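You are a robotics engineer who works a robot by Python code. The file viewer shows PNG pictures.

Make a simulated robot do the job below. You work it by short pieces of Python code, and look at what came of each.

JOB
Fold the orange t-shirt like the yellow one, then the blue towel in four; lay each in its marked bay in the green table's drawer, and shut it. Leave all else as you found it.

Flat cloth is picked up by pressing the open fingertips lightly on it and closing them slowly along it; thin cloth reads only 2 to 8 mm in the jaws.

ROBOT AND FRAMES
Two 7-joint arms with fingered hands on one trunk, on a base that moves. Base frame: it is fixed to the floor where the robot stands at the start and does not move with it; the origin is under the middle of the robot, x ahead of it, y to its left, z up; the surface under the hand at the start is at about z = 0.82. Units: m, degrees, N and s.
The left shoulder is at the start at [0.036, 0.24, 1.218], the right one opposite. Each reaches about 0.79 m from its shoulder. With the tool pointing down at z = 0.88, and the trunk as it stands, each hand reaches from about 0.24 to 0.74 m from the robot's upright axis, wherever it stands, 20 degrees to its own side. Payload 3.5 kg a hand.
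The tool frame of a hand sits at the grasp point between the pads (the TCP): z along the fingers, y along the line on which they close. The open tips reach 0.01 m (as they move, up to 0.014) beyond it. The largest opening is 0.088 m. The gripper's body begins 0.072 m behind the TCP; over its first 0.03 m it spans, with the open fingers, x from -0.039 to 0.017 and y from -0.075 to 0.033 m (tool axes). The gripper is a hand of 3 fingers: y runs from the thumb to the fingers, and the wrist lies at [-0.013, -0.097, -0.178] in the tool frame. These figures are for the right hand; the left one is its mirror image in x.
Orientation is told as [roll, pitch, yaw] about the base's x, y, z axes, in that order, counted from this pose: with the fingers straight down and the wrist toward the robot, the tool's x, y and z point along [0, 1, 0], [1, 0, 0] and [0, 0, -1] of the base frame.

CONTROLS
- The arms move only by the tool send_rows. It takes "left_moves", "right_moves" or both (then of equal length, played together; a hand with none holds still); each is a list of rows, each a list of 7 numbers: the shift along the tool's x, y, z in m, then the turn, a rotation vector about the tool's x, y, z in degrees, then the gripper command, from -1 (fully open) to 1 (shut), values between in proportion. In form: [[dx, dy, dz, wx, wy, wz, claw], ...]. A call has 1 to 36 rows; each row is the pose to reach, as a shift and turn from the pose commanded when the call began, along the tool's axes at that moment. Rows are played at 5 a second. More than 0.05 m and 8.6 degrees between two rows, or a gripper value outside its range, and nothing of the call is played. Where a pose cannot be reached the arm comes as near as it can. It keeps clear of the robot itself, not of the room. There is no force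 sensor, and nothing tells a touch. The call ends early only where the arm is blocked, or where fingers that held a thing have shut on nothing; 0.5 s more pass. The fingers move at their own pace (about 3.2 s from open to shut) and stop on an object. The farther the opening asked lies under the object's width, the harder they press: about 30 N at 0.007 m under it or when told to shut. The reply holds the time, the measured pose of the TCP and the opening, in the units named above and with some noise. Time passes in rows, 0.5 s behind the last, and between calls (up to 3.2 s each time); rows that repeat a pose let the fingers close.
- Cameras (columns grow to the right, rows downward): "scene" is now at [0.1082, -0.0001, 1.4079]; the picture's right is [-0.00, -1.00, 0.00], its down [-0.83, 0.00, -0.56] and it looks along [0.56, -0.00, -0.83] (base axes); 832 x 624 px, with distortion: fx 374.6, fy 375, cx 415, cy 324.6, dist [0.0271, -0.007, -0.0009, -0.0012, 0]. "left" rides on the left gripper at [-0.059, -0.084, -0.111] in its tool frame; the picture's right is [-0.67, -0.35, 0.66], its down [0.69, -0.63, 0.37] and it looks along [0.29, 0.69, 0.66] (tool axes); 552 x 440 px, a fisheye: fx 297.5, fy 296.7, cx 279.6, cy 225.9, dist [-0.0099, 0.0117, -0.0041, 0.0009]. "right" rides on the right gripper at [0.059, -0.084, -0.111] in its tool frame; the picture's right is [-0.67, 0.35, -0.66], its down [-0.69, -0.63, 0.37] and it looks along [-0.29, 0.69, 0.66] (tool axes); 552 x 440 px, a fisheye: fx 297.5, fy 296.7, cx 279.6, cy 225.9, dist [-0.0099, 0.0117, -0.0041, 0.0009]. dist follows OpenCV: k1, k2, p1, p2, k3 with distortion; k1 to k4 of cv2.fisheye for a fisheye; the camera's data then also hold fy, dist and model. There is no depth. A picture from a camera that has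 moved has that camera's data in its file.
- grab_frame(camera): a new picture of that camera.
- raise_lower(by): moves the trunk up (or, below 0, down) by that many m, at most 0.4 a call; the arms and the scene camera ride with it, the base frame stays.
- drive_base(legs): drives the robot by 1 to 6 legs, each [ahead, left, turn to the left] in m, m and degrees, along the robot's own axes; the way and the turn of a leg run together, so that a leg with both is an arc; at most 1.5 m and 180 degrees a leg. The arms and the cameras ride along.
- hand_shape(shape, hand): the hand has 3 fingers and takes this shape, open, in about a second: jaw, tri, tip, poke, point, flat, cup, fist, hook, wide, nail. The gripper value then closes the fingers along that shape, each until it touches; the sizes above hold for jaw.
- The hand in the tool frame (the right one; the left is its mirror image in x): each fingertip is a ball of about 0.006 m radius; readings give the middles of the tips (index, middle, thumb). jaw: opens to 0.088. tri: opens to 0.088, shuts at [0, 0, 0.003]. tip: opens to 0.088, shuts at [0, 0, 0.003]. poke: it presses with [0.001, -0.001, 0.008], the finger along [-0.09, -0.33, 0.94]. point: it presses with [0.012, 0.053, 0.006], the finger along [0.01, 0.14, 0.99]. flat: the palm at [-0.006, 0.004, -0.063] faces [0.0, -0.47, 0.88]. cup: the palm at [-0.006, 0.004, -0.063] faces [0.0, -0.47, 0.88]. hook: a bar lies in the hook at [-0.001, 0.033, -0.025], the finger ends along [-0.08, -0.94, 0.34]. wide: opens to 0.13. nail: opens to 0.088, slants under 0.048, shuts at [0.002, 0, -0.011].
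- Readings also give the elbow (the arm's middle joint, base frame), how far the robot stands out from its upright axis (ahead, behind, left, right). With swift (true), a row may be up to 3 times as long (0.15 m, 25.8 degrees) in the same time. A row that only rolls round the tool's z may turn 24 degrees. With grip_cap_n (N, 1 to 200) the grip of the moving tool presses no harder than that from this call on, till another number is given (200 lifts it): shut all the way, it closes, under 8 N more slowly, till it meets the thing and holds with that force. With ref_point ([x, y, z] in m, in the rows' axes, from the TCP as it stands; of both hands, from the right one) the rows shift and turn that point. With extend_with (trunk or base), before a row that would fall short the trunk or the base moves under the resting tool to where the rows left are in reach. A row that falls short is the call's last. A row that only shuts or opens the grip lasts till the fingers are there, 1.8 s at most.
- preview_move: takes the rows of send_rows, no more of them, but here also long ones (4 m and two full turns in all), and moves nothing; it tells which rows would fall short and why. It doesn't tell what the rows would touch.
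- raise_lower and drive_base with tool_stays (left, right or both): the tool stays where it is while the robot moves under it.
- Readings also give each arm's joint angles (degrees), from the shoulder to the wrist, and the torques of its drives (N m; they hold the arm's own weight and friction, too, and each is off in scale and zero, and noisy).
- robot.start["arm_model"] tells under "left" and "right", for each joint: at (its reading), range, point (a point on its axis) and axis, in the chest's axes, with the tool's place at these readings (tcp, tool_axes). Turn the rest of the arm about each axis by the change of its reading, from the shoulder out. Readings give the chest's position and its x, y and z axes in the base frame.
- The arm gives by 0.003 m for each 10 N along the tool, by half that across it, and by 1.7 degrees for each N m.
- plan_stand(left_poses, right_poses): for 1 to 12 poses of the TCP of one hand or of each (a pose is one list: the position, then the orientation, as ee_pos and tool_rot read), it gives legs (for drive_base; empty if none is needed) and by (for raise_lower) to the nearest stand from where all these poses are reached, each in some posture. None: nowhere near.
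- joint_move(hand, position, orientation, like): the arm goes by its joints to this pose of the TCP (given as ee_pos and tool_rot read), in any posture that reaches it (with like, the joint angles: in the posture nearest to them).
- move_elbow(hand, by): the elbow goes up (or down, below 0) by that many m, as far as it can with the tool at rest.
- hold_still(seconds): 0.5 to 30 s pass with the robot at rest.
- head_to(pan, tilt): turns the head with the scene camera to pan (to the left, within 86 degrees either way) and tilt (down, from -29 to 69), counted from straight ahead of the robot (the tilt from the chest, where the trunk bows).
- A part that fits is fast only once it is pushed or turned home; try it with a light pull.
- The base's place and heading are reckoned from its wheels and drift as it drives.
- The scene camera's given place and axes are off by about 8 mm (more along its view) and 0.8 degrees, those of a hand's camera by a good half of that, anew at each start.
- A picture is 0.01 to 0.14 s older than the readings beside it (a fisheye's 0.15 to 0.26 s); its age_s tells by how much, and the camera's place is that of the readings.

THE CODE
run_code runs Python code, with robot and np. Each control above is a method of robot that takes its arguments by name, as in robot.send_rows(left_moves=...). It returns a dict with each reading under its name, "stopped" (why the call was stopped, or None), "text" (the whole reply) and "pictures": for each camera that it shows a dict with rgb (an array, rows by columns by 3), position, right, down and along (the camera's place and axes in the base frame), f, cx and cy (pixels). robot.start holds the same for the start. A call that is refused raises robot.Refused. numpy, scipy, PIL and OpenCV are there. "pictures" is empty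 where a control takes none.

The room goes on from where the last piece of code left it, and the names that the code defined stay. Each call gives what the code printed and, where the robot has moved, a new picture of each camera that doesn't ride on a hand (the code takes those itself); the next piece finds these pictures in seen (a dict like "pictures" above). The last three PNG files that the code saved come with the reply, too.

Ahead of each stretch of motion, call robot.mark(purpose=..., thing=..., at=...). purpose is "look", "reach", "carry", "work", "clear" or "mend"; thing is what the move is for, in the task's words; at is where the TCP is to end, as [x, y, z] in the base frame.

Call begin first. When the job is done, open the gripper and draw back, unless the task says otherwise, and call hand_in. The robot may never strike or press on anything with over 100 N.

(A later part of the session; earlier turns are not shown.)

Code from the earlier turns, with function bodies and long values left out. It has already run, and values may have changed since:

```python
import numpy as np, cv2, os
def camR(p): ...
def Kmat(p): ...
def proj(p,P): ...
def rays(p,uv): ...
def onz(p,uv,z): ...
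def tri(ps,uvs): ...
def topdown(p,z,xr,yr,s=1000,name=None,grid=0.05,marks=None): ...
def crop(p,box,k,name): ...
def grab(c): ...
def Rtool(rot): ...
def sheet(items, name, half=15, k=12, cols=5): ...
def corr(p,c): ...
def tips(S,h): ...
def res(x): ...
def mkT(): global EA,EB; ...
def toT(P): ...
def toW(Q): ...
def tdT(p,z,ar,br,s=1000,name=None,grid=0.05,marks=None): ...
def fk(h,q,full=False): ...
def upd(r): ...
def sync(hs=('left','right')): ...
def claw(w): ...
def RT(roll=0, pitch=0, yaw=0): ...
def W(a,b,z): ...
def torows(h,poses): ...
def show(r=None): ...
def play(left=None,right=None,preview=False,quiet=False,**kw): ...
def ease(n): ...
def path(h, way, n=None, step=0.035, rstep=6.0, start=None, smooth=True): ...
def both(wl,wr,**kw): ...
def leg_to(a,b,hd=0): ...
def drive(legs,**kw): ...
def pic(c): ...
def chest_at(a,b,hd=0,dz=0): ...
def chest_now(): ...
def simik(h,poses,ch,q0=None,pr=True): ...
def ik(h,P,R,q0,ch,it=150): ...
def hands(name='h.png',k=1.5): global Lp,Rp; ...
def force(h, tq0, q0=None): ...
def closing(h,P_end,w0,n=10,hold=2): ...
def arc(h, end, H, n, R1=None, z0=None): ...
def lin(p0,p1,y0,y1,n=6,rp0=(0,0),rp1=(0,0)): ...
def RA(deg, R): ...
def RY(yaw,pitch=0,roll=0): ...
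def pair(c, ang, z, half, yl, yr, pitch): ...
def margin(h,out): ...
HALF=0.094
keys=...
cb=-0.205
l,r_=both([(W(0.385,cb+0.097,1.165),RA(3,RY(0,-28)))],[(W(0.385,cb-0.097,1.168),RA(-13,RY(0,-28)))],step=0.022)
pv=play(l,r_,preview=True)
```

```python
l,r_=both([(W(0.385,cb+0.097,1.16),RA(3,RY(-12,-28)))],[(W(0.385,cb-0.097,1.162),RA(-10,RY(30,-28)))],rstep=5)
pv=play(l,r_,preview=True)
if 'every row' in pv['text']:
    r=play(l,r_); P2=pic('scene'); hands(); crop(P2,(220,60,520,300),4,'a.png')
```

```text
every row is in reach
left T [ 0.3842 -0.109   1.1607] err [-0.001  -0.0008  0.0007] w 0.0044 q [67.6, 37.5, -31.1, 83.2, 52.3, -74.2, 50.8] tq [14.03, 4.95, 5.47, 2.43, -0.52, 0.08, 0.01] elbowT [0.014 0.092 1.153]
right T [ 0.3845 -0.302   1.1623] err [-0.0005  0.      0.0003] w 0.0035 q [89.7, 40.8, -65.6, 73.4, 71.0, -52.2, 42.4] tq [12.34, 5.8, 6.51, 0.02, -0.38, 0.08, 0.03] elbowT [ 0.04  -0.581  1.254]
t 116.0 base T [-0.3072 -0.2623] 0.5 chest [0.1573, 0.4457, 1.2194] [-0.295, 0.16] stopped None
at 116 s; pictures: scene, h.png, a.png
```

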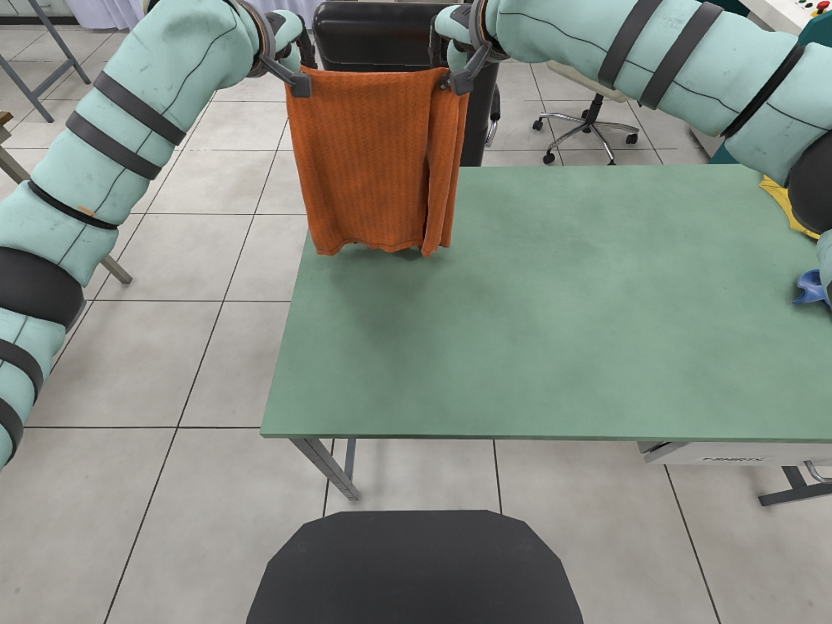

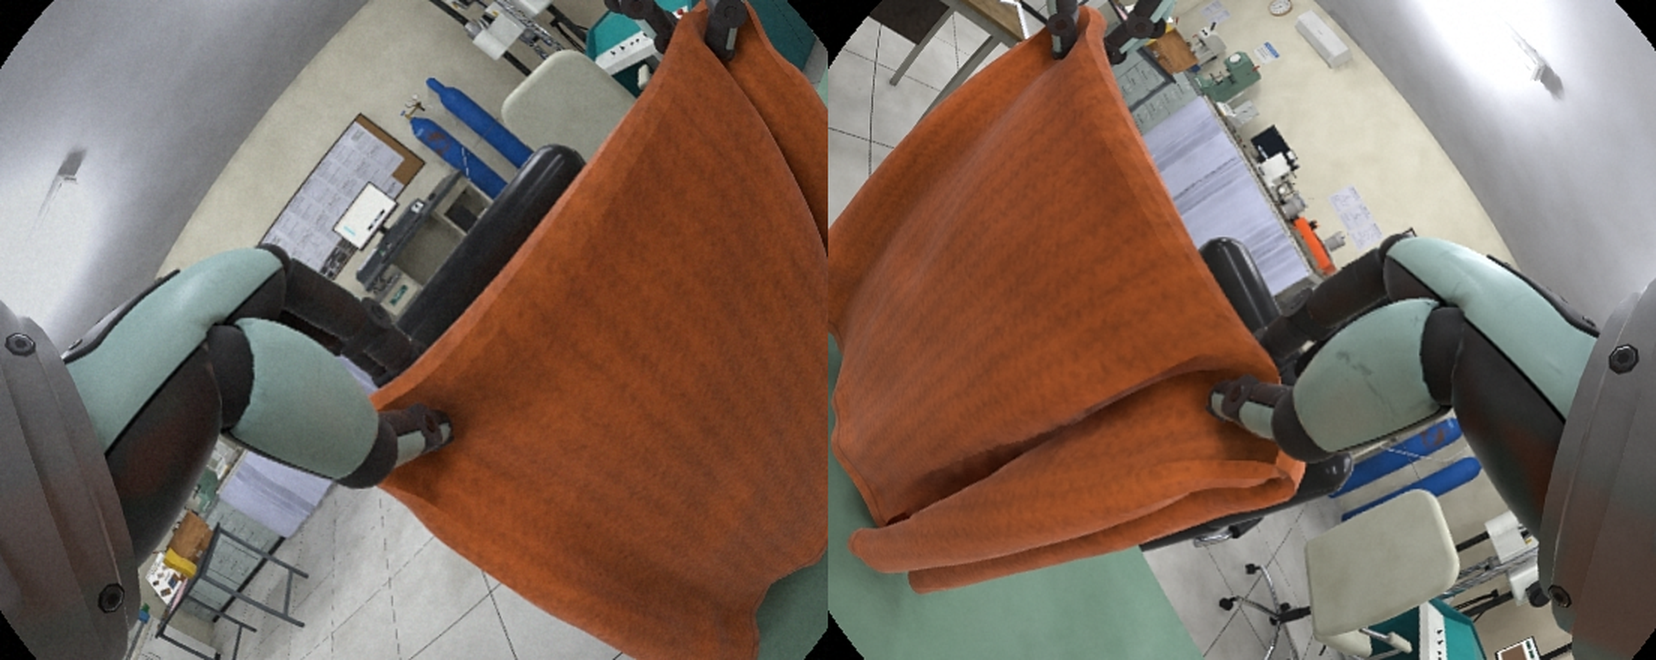

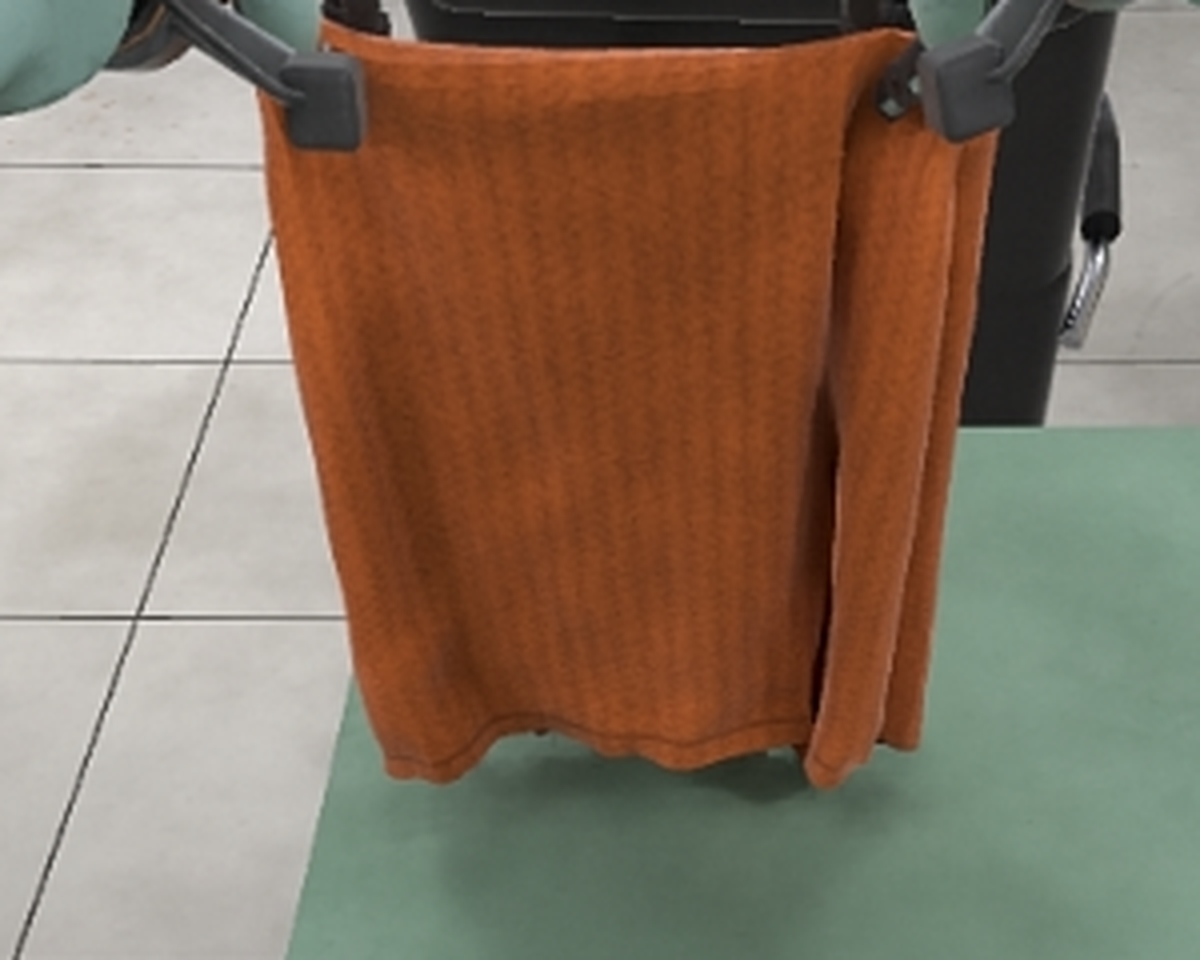

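```python
prof=[(0.345,1.137,-28),(0.255,1.068,-30),(0.165,0.978,-33),(0.095,0.897,-37),(0.057,0.85,-40)]
wl=[];wr=[]
for i,(a,z,pt) in enumerate(prof):
    t=(i+1)/len(prof)
    wl.append((W(a,cb+0.097,z),RA(3*(1-t),RY(-12+7*t,pt)))); wr.append((W(a,cb-0.098,z),RA(-10*(1-t),RY(30-18*t,pt))))
l,r_=both(wl,wr,step=0.02)
pv=play(l,r_,preview=True); o=simik('left',l[4::6],chest_now()); o=simik('right',r_[4::6],chest_now())
if 'every row' in pv['text']:
    r=play(l,r_); P2=pic('scene'); hands(); tdT(P2,0.84,(-0.05,0.55),(-0.6,0.05),1700,'a.png')
```

```text
every row is in reach
left [ 0.321 -0.108  1.121] e 0.000 [ 56.  41. -30. 102.  47. -81.  63.] elb [-0.02  0.12  1.11]
left [ 0.215 -0.108  1.03 ] e 0.000 [ 33.  42. -33. 125.  28. -83.  74.] elb [-0.1   0.15  1.03]
left [ 0.117 -0.108  0.924] e 0.000 [ 10.  41. -44. 131. -10. -70.  84.] elb [-0.22  0.16  0.98]
left [ 0.057 -0.108  0.85 ] e 0.000 [ -4.  39. -51. 123. -43. -60. 100.] elb [-0.29  0.15  0.97]
right [ 0.322 -0.303  1.121] e 0.000 [ 82.  47. -65.  95.  54. -61.  68.] elb [ 0.03 -0.62  1.22]
right [ 0.215 -0.303  1.031] e 0.000 [ 63.  47. -66. 120.  31. -79.  95.] elb [-0.   -0.65  1.14]
right [ 0.118 -0.303  0.924] e 0.000 [ 42.  41. -76. 126.  -0. -90. 109.] elb [-0.07 -0.65  1.04]
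right [ 0.057 -0.303  0.85 ] e 0.000 [ 29.  35. -85. 117. -23. -94. 122.] elb [-0.13 -0.64  0.98]
left T [ 0.0557 -0.1084  0.8502] err [-0.0014 -0.0001  0.0002] w 0.0044 q [-2.4, 39.7, -52.4, 122.9, -42.1, -62.7, 101.6] tq [1.5, 2.69, 2.28, 5.0, -0.42, -0.45, -0.06] elbowT [-0.289  0.155  0.971]
right T [ 0.0557 -0.3031  0.8504] err [-0.0013  0.0001  0.0004] w 0.0032 q [29.3, 35.1, -85.6, 117.5, -22.9, -94.8, 123.0] tq [4.51, 3.08, 3.56, 4.86, -0.43, -0.55, -0.05] elbowT [-0.129 -0.636  0.984]
t 121.8 base T [-0.3072 -0.2623] 0.5 chest [0.1536, 0.4464, 1.2194] [-0.295, 0.16] stopped None
at 122 s; pictures: scene, h.png, a.png
```

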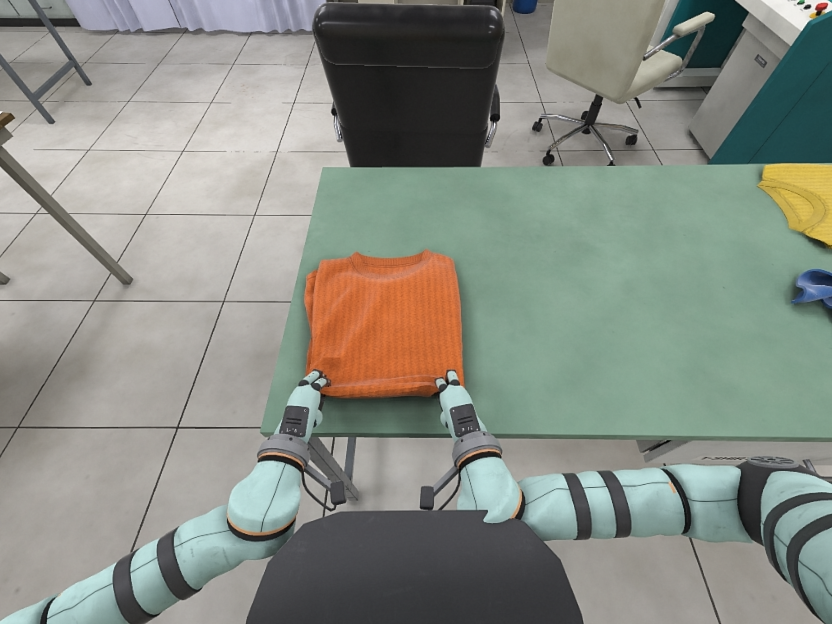

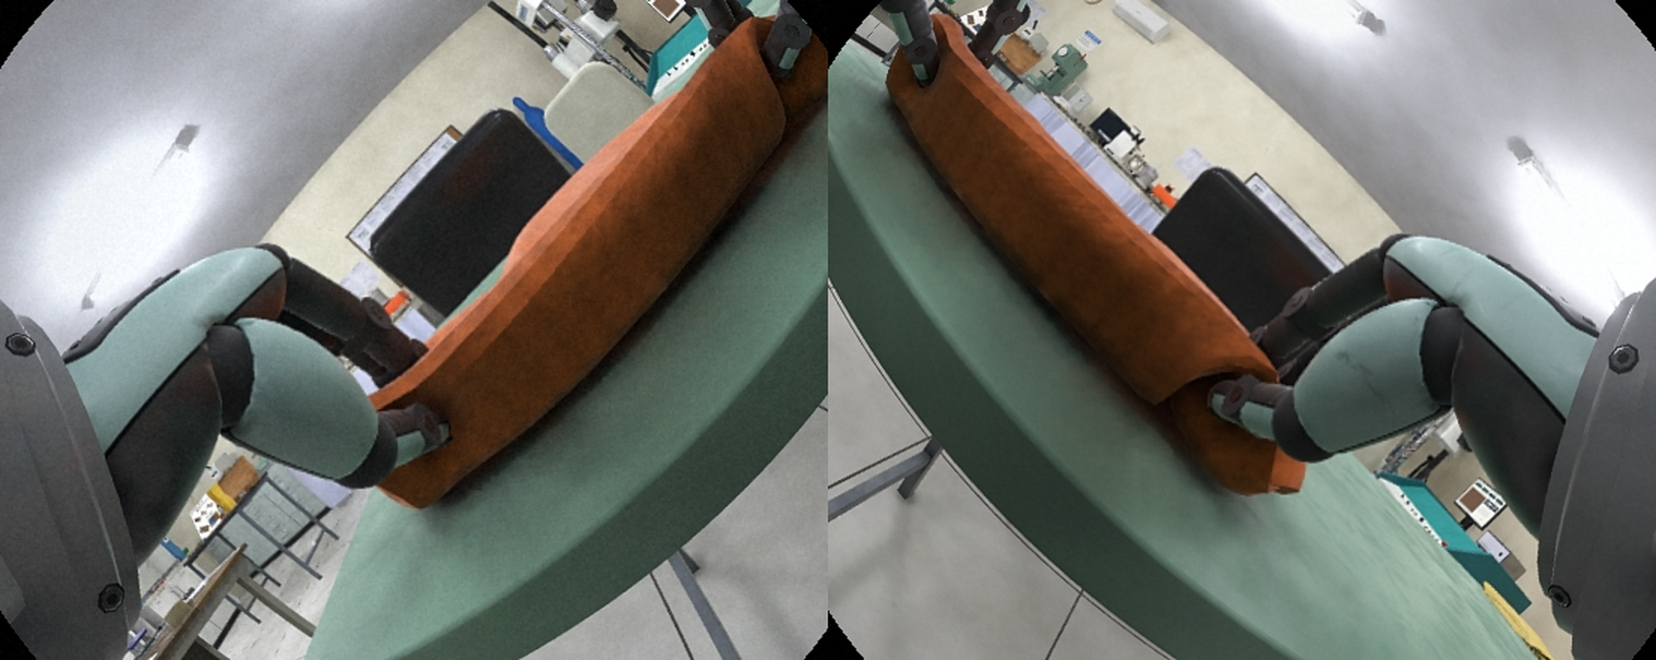

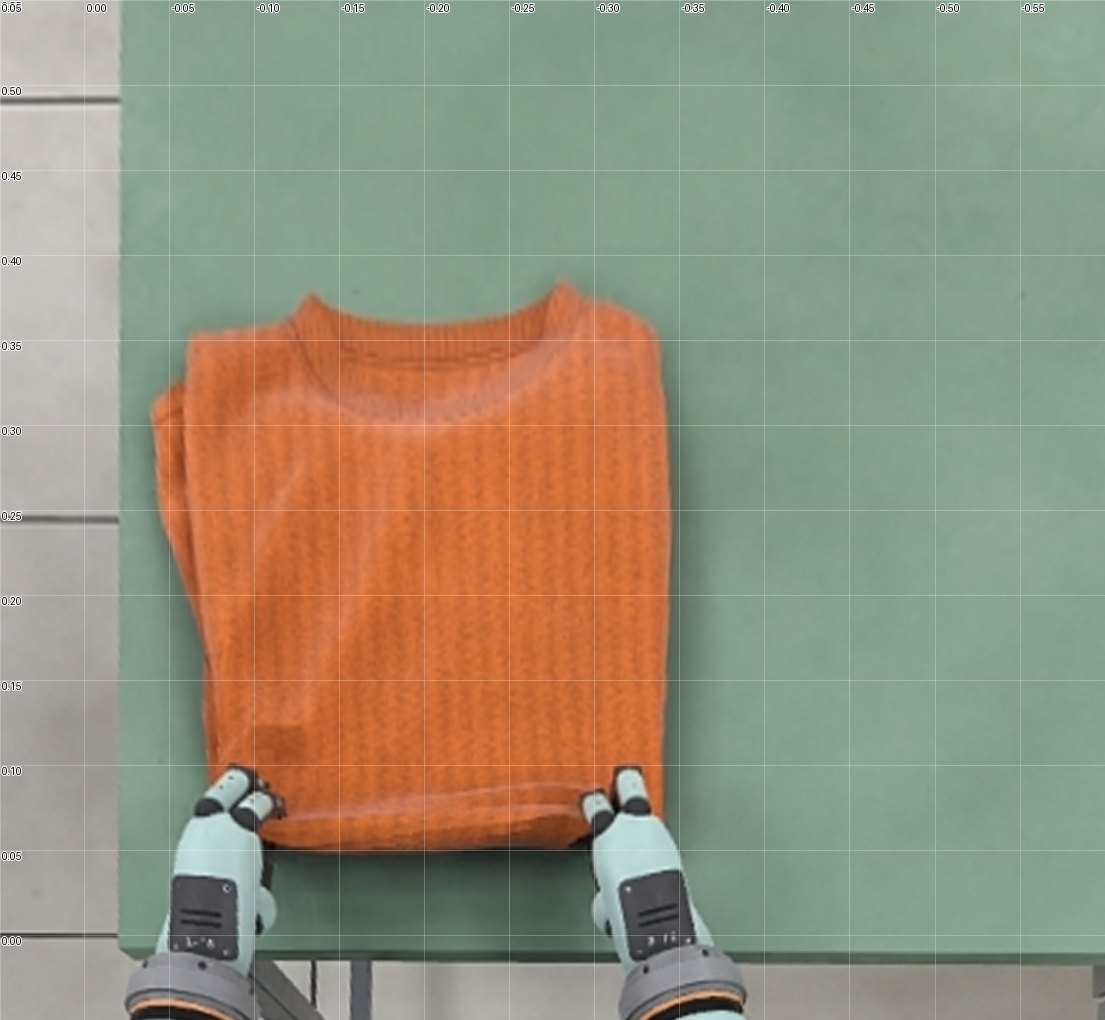

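```python
robot.mark(purpose='clear',thing='orange t-shirt',at=W(-0.05,-0.303,0.85).tolist())
l=path('left',[(W(0.05,cb+0.097,0.848),None,claw(0.03))],n=6); r_=path('right',[(W(0.05,cb-0.098,0.848),None,claw(0.03))],n=6)
r=play(l,r_)
r=drive([leg_to(-0.41,-0.262,0.5)])
P2=pic('scene'); hands(); tdT(P2,0.84,(-0.05,0.55),(-0.6,0.05),1700,'a.png')
```

```text
left T [ 0.0488 -0.1076  0.8478] err [-0.0011  0.0006 -0.0002] w 0.0308 q [-3.5, 40.0, -52.7, 123.1, -43.5, -62.5, 102.3] tq [1.52, 2.95, 2.04, 4.97, -0.58, -0.07, 0.05] elbowT [-0.295  0.156  0.972]
right T [ 0.0495 -0.3032  0.8481] err [-0.0005 -0.0001  0.0001] w 0.029 q [28.4, 34.9, -85.9, 117.6, -23.8, -95.3, 123.1] tq [4.35, 2.03, 3.15, 5.11, -0.51, -0.24, 0.01] elbowT [-0.134 -0.636  0.981]
t 124.0 base T [-0.3072 -0.2623] 0.5 chest [0.1537, 0.4463, 1.2194] [-0.295, 0.16] stopped None
left T [-0.0559 -0.1057  0.849 ] err [0. 0. 0.] w 0.0308 q [-3.5, 40.0, -52.7, 123.2, -43.5, -62.5, 102.3] tq [2.33, 2.18, 2.36, 5.08, -0.45, -0.1, 0.07] elbowT [-0.399  0.157  0.973]
right T [-0.0549 -0.3017  0.849 ] err [0. 0. 0.] w 0.029 q [28.3, 34.9, -85.9, 117.6, -23.8, -95.3, 123.1] tq [4.82, 1.55, 3.49, 5.02, -0.46, -0.26, 0.06] elbowT [-0.235 -0.635  0.981]
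t 129.7 base T [-0.4065 -0.2622] 0.7 chest [0.0505, 0.4659, 1.2194] [-0.295, 0.16] stopped None
at 130 s; pictures: scene, h.png, a.png
```

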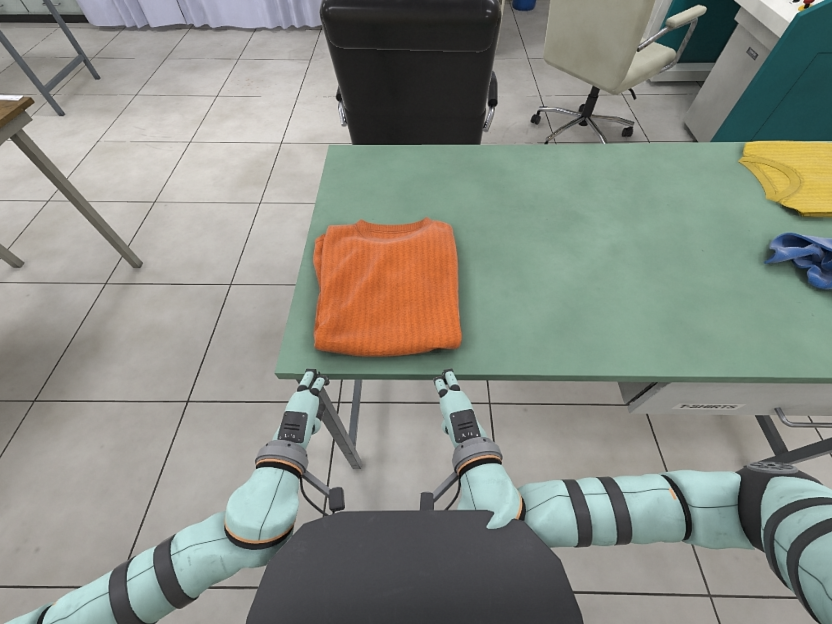

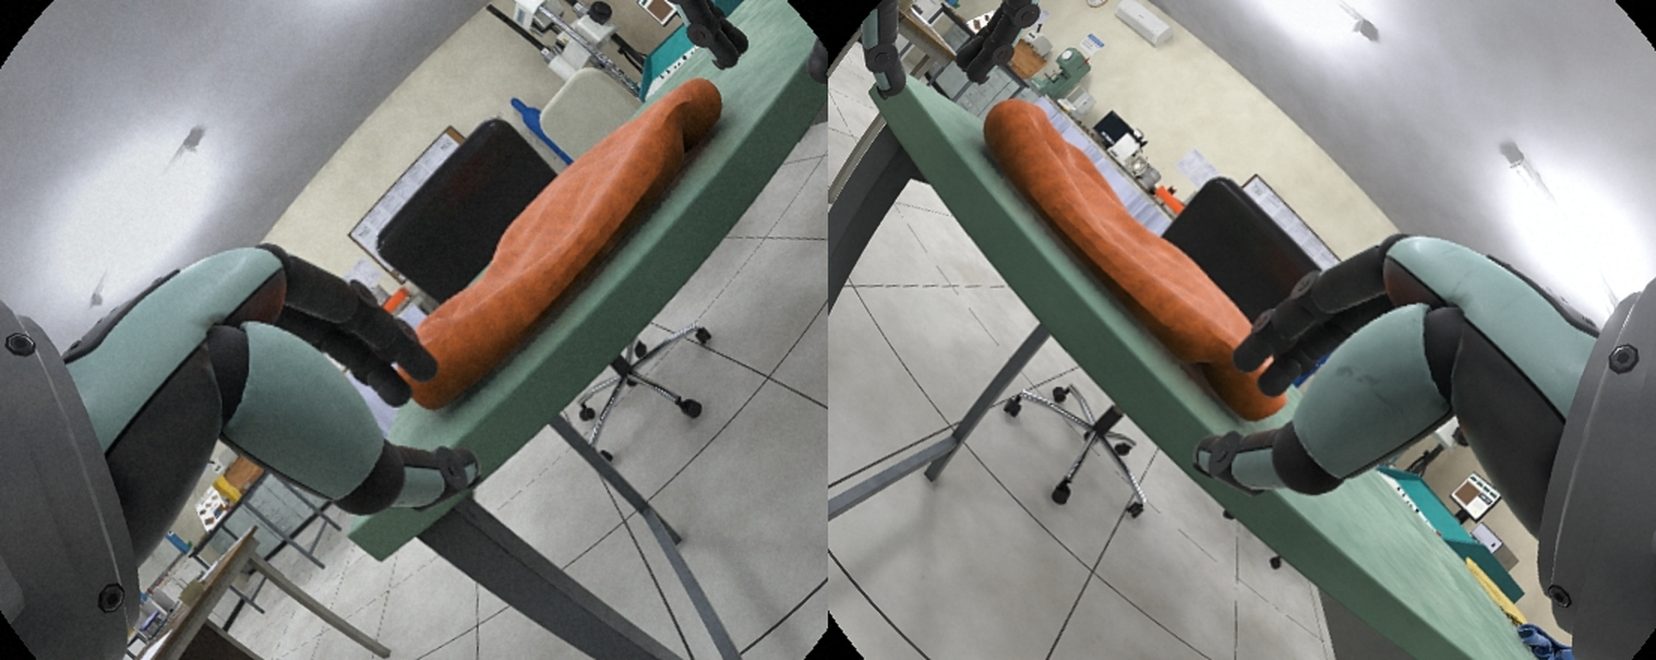

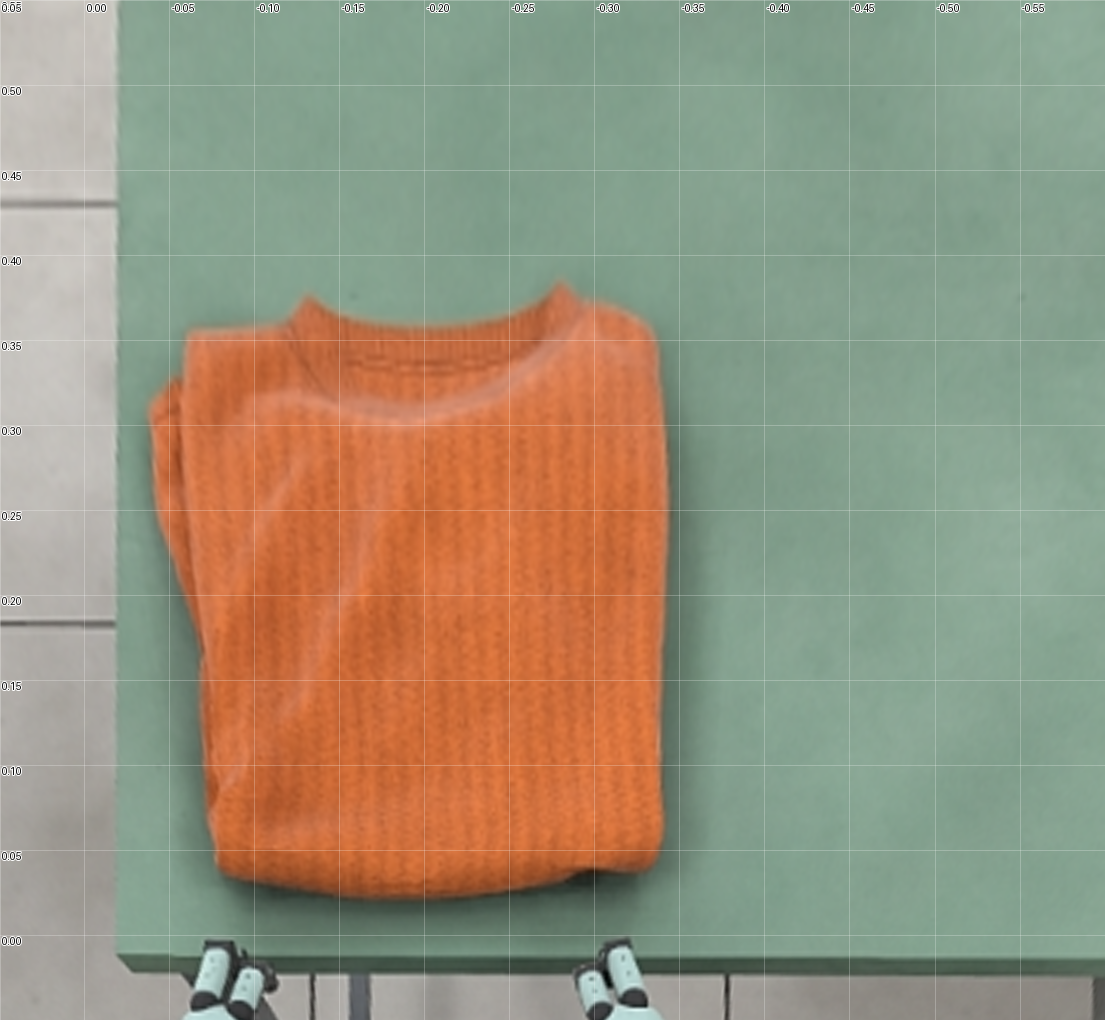

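```python
# height of the packet's outline as the low hand cameras see it
for p_,uv in((Lp,(335,160)),(Lp,(375,120)),(Rp,(222,155)),(Rp,(150,90))):
    v=rays(p_,[uv])[0]; o=np.array(p_['position']); va=v[:2]@EA; 
    print([toT(o+v*(a-toT(o)[0,0])/va)[0].round(3) for a in(0.15,0.28)])
robot.mark(purpose='reach',thing='blue towel',at=W(0.1,-1.25,0.98).tolist())
b0=-0.262
l,r_=both([(W(-0.03,b0+0.19,0.92),RY(-8,-25),claw(0.04)),(W(0.02,b0+0.24,0.99),RY(-15,-10))],[(W(-0.03,b0-0.12,0.92),RY(12,-25),claw(0.04)),(W(0.02,b0-0.24,0.99),RY(15,-10))],step=0.035)
pv=play(l,r_,preview=True)
if 'every row' in pv['text']:
    r=play(l,r_); r=drive([leg_to(-0.30,-1.10,0)])
    P3=pic('scene'); hands(); tdT(P3,0.85,(-0.05,0.5),(-1.5,-0.85),2200,'a.png')
```

```text
[array([ 0.15 , -0.18 ,  0.864]), array([ 0.28 , -0.19 ,  0.858])]
[array([ 0.15 , -0.247,  0.863]), array([ 0.28 , -0.283,  0.857])]
[array([ 0.15 , -0.196,  0.866]), array([ 0.28 , -0.166,  0.863])]
[array([ 0.15 , -0.06 ,  0.858]), array([0.28 , 0.019, 0.852])]
every row is in reach
left T [ 0.0226 -0.0223  0.9896] err [ 0.0025 -0.0008 -0.0004] w 0.0396 q [27.1, 70.7, -30.9, 134.0, 58.8, -74.3, 71.3] tq [6.49, 6.94, 5.39, 2.05, -0.41, 0.01, 0.05] elbowT [-0.269  0.252  1.129]
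right T [ 0.0228 -0.502   0.9894] err [ 0.0027 -0.0006 -0.0006] w 0.0393 q [52.7, 87.9, -65.5, 136.2, 46.9, -57.1, 87.5] tq [5.67, 7.53, 5.65, 1.31, -0.33, 0.02, -0.04] elbowT [-0.245 -0.779  1.236]
t 131.7 base T [-0.4064 -0.2622] 0.7 chest [0.0544, 0.4647, 1.2196] [-0.295, 0.16] stopped None
left T [ 0.1313 -0.8593  0.9892] err [0. 0. 0.] w 0.0396 q [27.0, 70.6, -30.9, 134.0, 58.5, -74.4, 71.4] tq [7.14, 6.2, 5.16, 1.7, -0.31, 0.14, -0.01] elbowT [-0.159 -0.584  1.129]
right T [ 0.1283 -1.3394  0.9894] err [0. 0. 0.] w 0.0393 q [52.6, 87.9, -65.5, 136.3, 46.7, -57.2, 87.7] tq [5.62, 6.49, 5.33, 0.96, -0.22, -0.06, -0.02] elbowT [-0.141 -1.615  1.235]
t 136.3 base T [-0.2992 -1.0906] 0.7 chest [0.0057, -0.3747, 1.2196] [-0.295, 0.159] stopped None
at 136 s; pictures: scene, h.png, a.png
```

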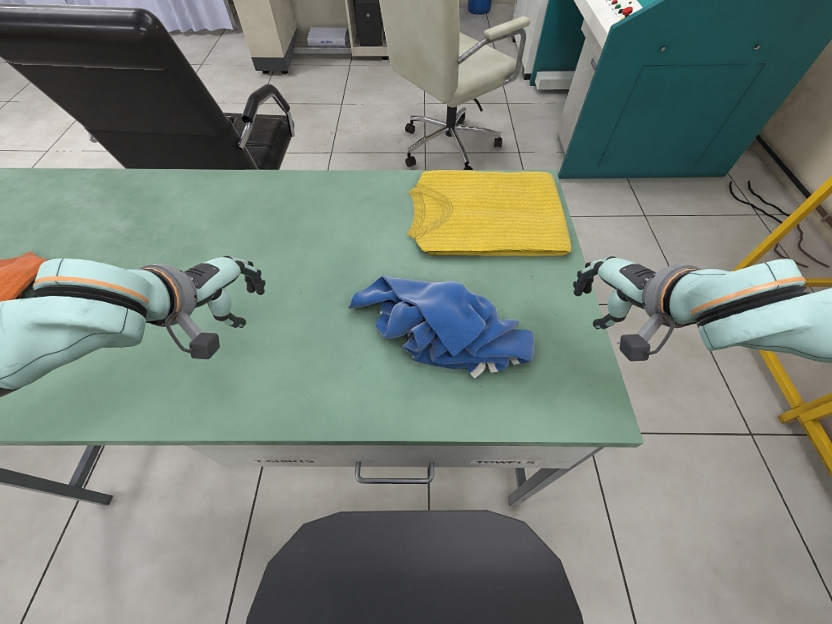

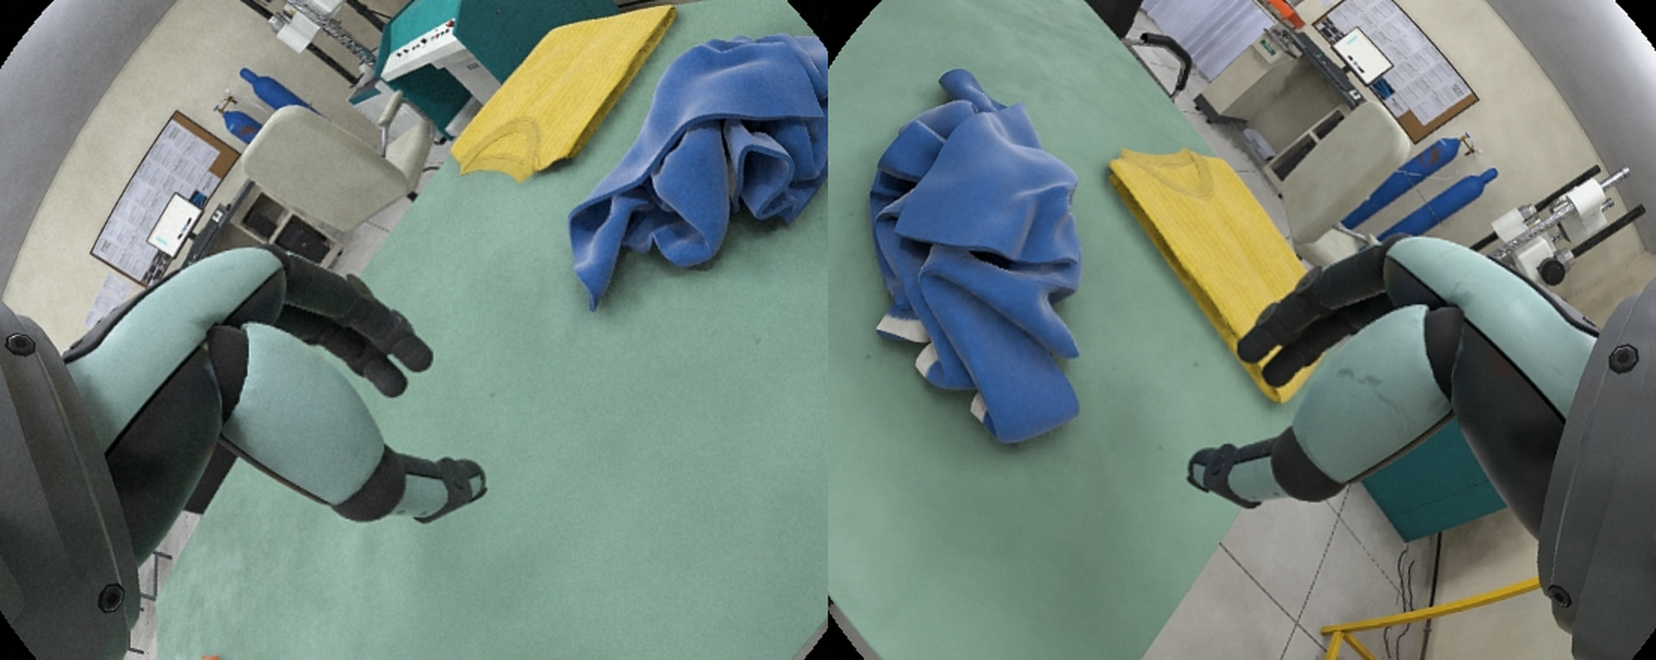

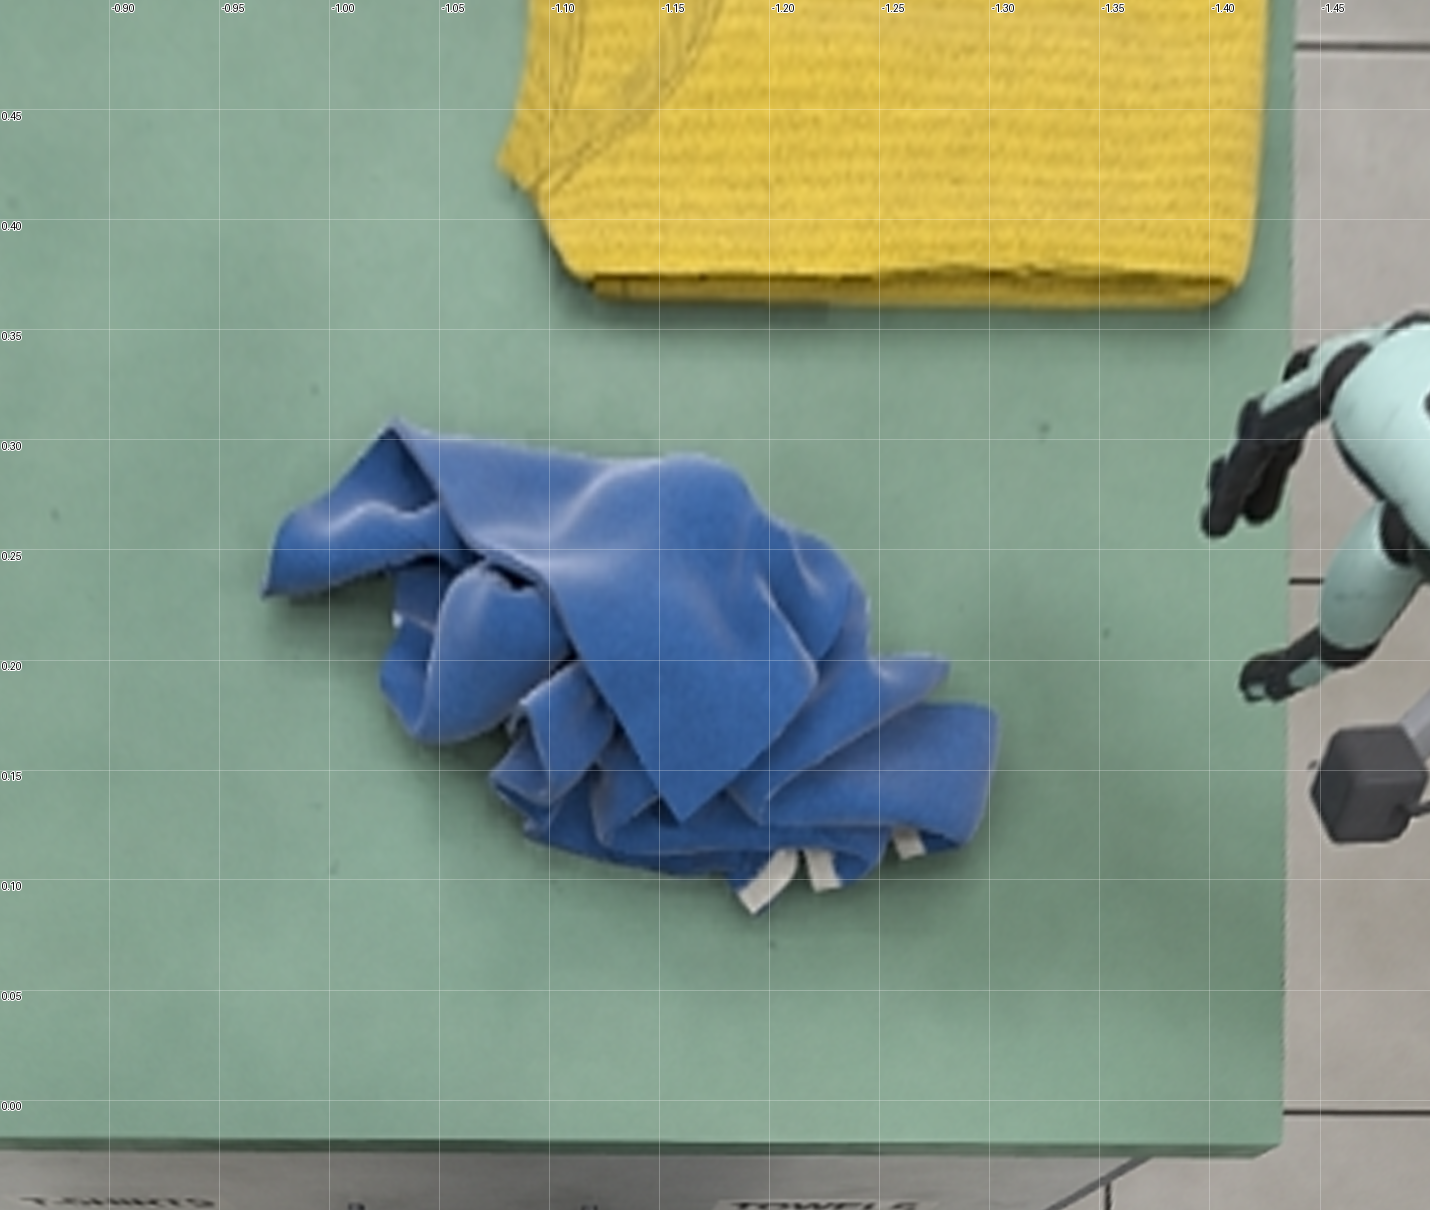

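```python
crop(P3,(340,260,545,390),7,'a.png'); crop(Lp,(360,10,552,220),6,'b.png'); crop(Rp,(10,35,190,305),5,'c.png')
L3,R3=Lp,Rp
```

```text
at 136 s; pictures: a.png, b.png, c.png
```

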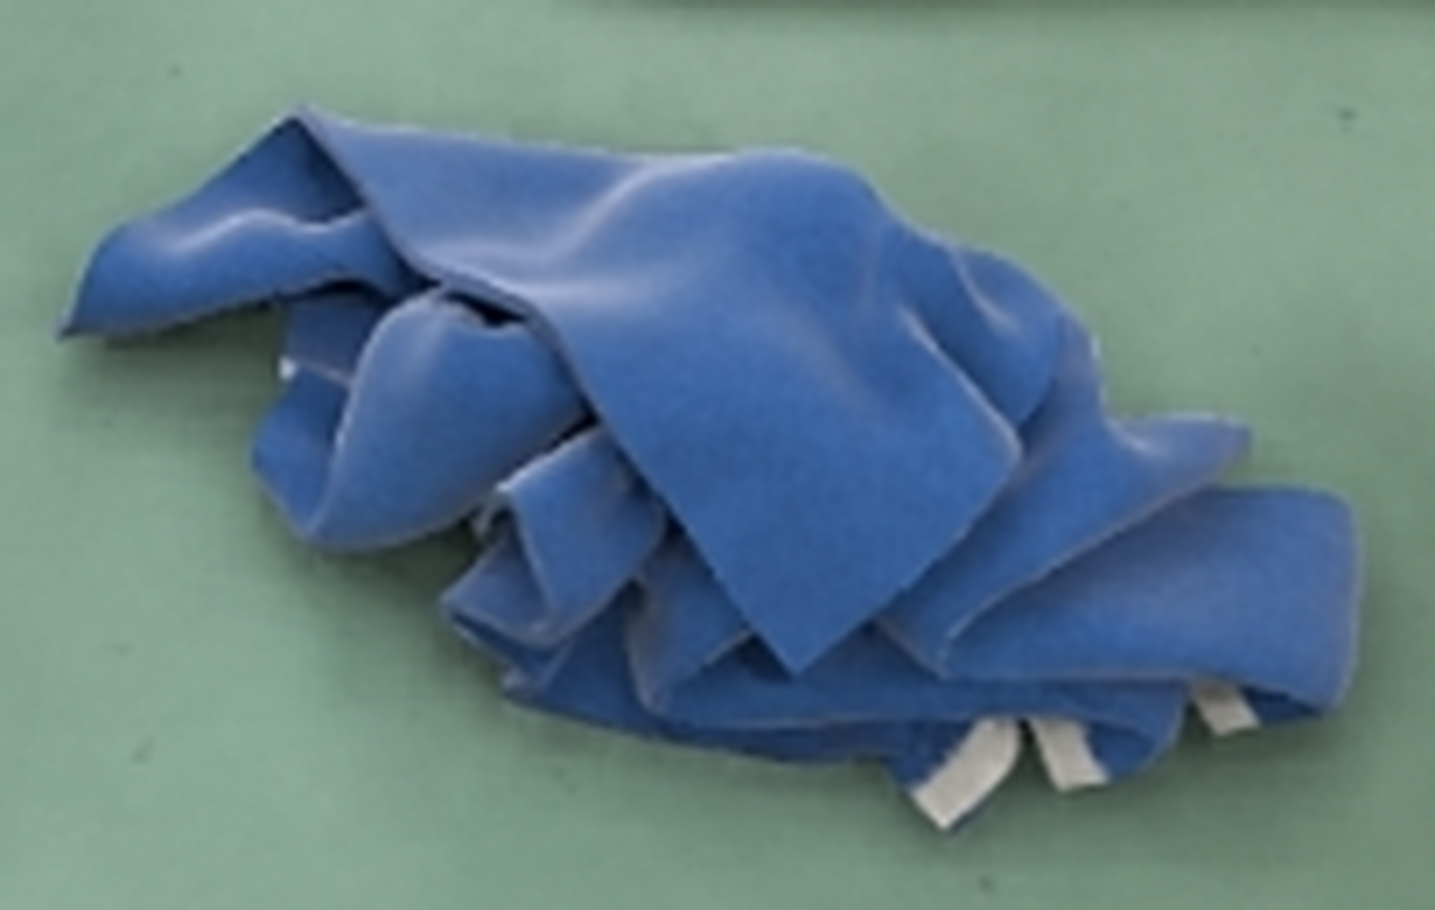

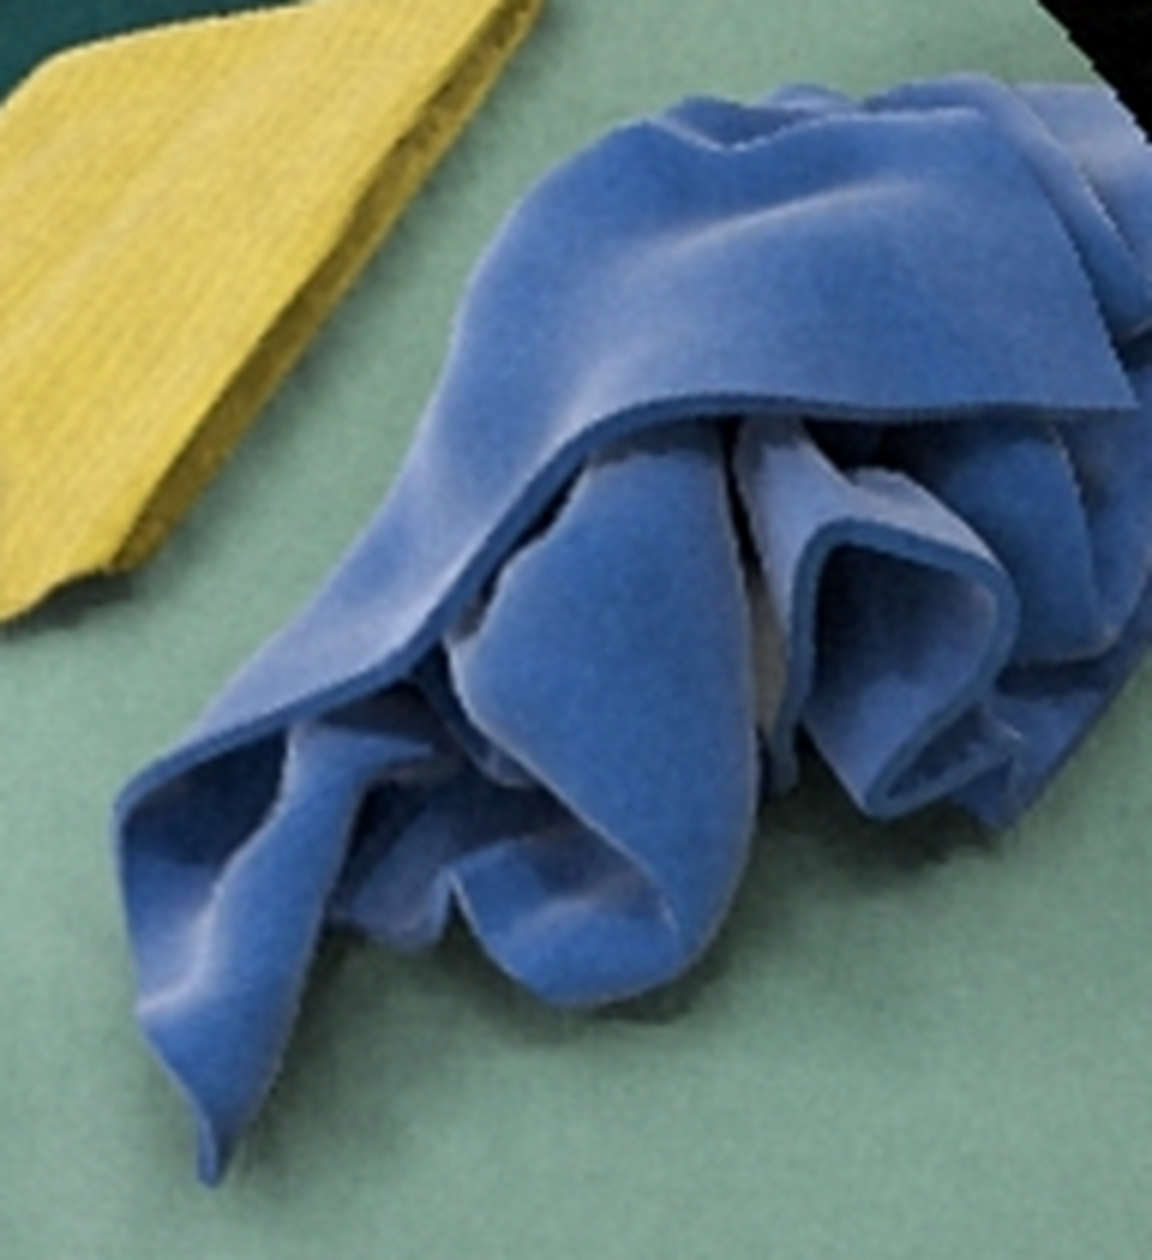

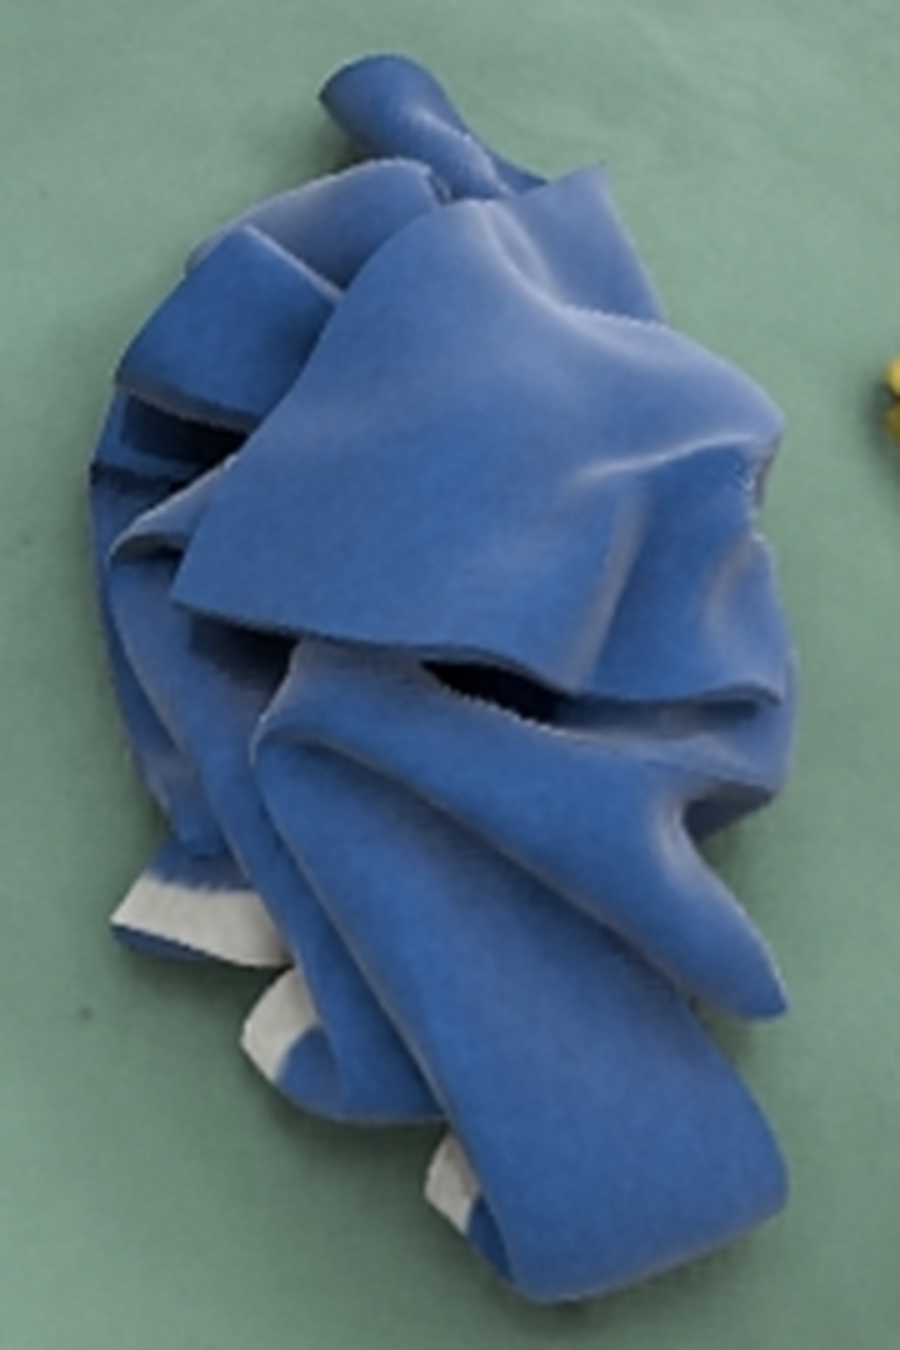

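```python
E=[]
for n,uv in [('C1',[(453.4,355.9),(549.5,77.5),(43.9,153.9)]),('bend',[(415.2,303.1),(462.8,78.7),(97.5,75.5)]),('apex',[(382.4,275.2),(379.5,142.8),(129.5,68.1)]),('b2',[(356.6,292.4),(382.8,178.7),(88.5,46.1)]),('tip',[(348.4,307.4),(394.5,207),(73.5,53.5)])]:
    X,e=tri([P3,L3,R3],uv); print(n,toT(X)[0],np.round(e,4)); E.append(X)
print(np.linalg.norm(np.diff(E,axis=0),axis=1))
for n,uv in [('right edge bend',[(485.3,323),(116,167.5)]),('white',[(474.5,378),(32,218.5)]),('nose',[(518,321),(166.5,237.5)]),('fold',[(474.5,355.5),(60.5,184.5)])]:
    X,e=tri([P3,R3],uv); print(n,toT(X)[0],np.round(e,4))
print('table corners',toT(onz(P3,[(643,444),(556,172),(200,443)],0.817)))
print('yellow frame',toT(onz(P3,[(783,418),(830,478)],0.0)))
for hgt in (1.3,1.45,1.6,1.7):
    for pit in (-30,-60,-80):
        print(hgt,pit,robot.plan_stand(right_poses=[list(W(0.18,-1.12,hgt))+[0,pit,10]])['text'].replace('\n',' '))
```

```text
C1 [ 0.1201 -1.1572  0.863 ] [0.0016 0.0008 0.0015]
bend [ 0.1966 -1.0967  0.8997] [0.0047 0.0029 0.0021]
apex [ 0.3081 -1.0275  0.8502] [0.0019 0.0012 0.001 ]
b2 [ 0.2572 -0.9798  0.8557] [0.0046 0.0025 0.0044]
tip [ 0.2451 -0.9627  0.8285] [0.0023 0.0016 0.001 ]
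[0.1042 0.1403 0.07   0.0343]
right edge bend [ 0.1607 -1.2108  0.8965] [0.0016 0.0016]
white [ 0.095  -1.1955  0.8309] [0.001 0.001]
nose [ 0.1912 -1.2777  0.8607] [0.0002 0.0002]
fold [ 0.1196 -1.1933  0.8661] [0.0014 0.0014]
table corners [[-0.0123 -1.4508  0.817 ]
 [ 0.6872 -1.4595  0.817 ]
 [-0.0102 -0.7566  0.817 ]]
yellow frame [[ 0.3258 -2.495   0.    ]
 [ 0.1104 -2.54    0.    ]]
1.3 -30 legs: [] by: 0.0
1.3 -60 legs: [] by: 0.0
1.3 -80 legs: [] by: 0.0
1.45 -30 legs: [] by: 0.0
1.45 -60 legs: [] by: 0.0
1.45 -80 legs: [] by: 0.0
1.6 -30 legs: [[0.075, 0.0, 0.0]] by: 0.1
1.6 -60 legs: [] by: 0.0
1.6 -80 legs: [] by: 0.0
1.7 -30 legs: [[0.0, 0.0, 60.0]] by: 0.1
1.7 -60 legs: [] by: 0.1
1.7 -80 legs: [] by: 0.1
at 136 s; pictures: scene
```

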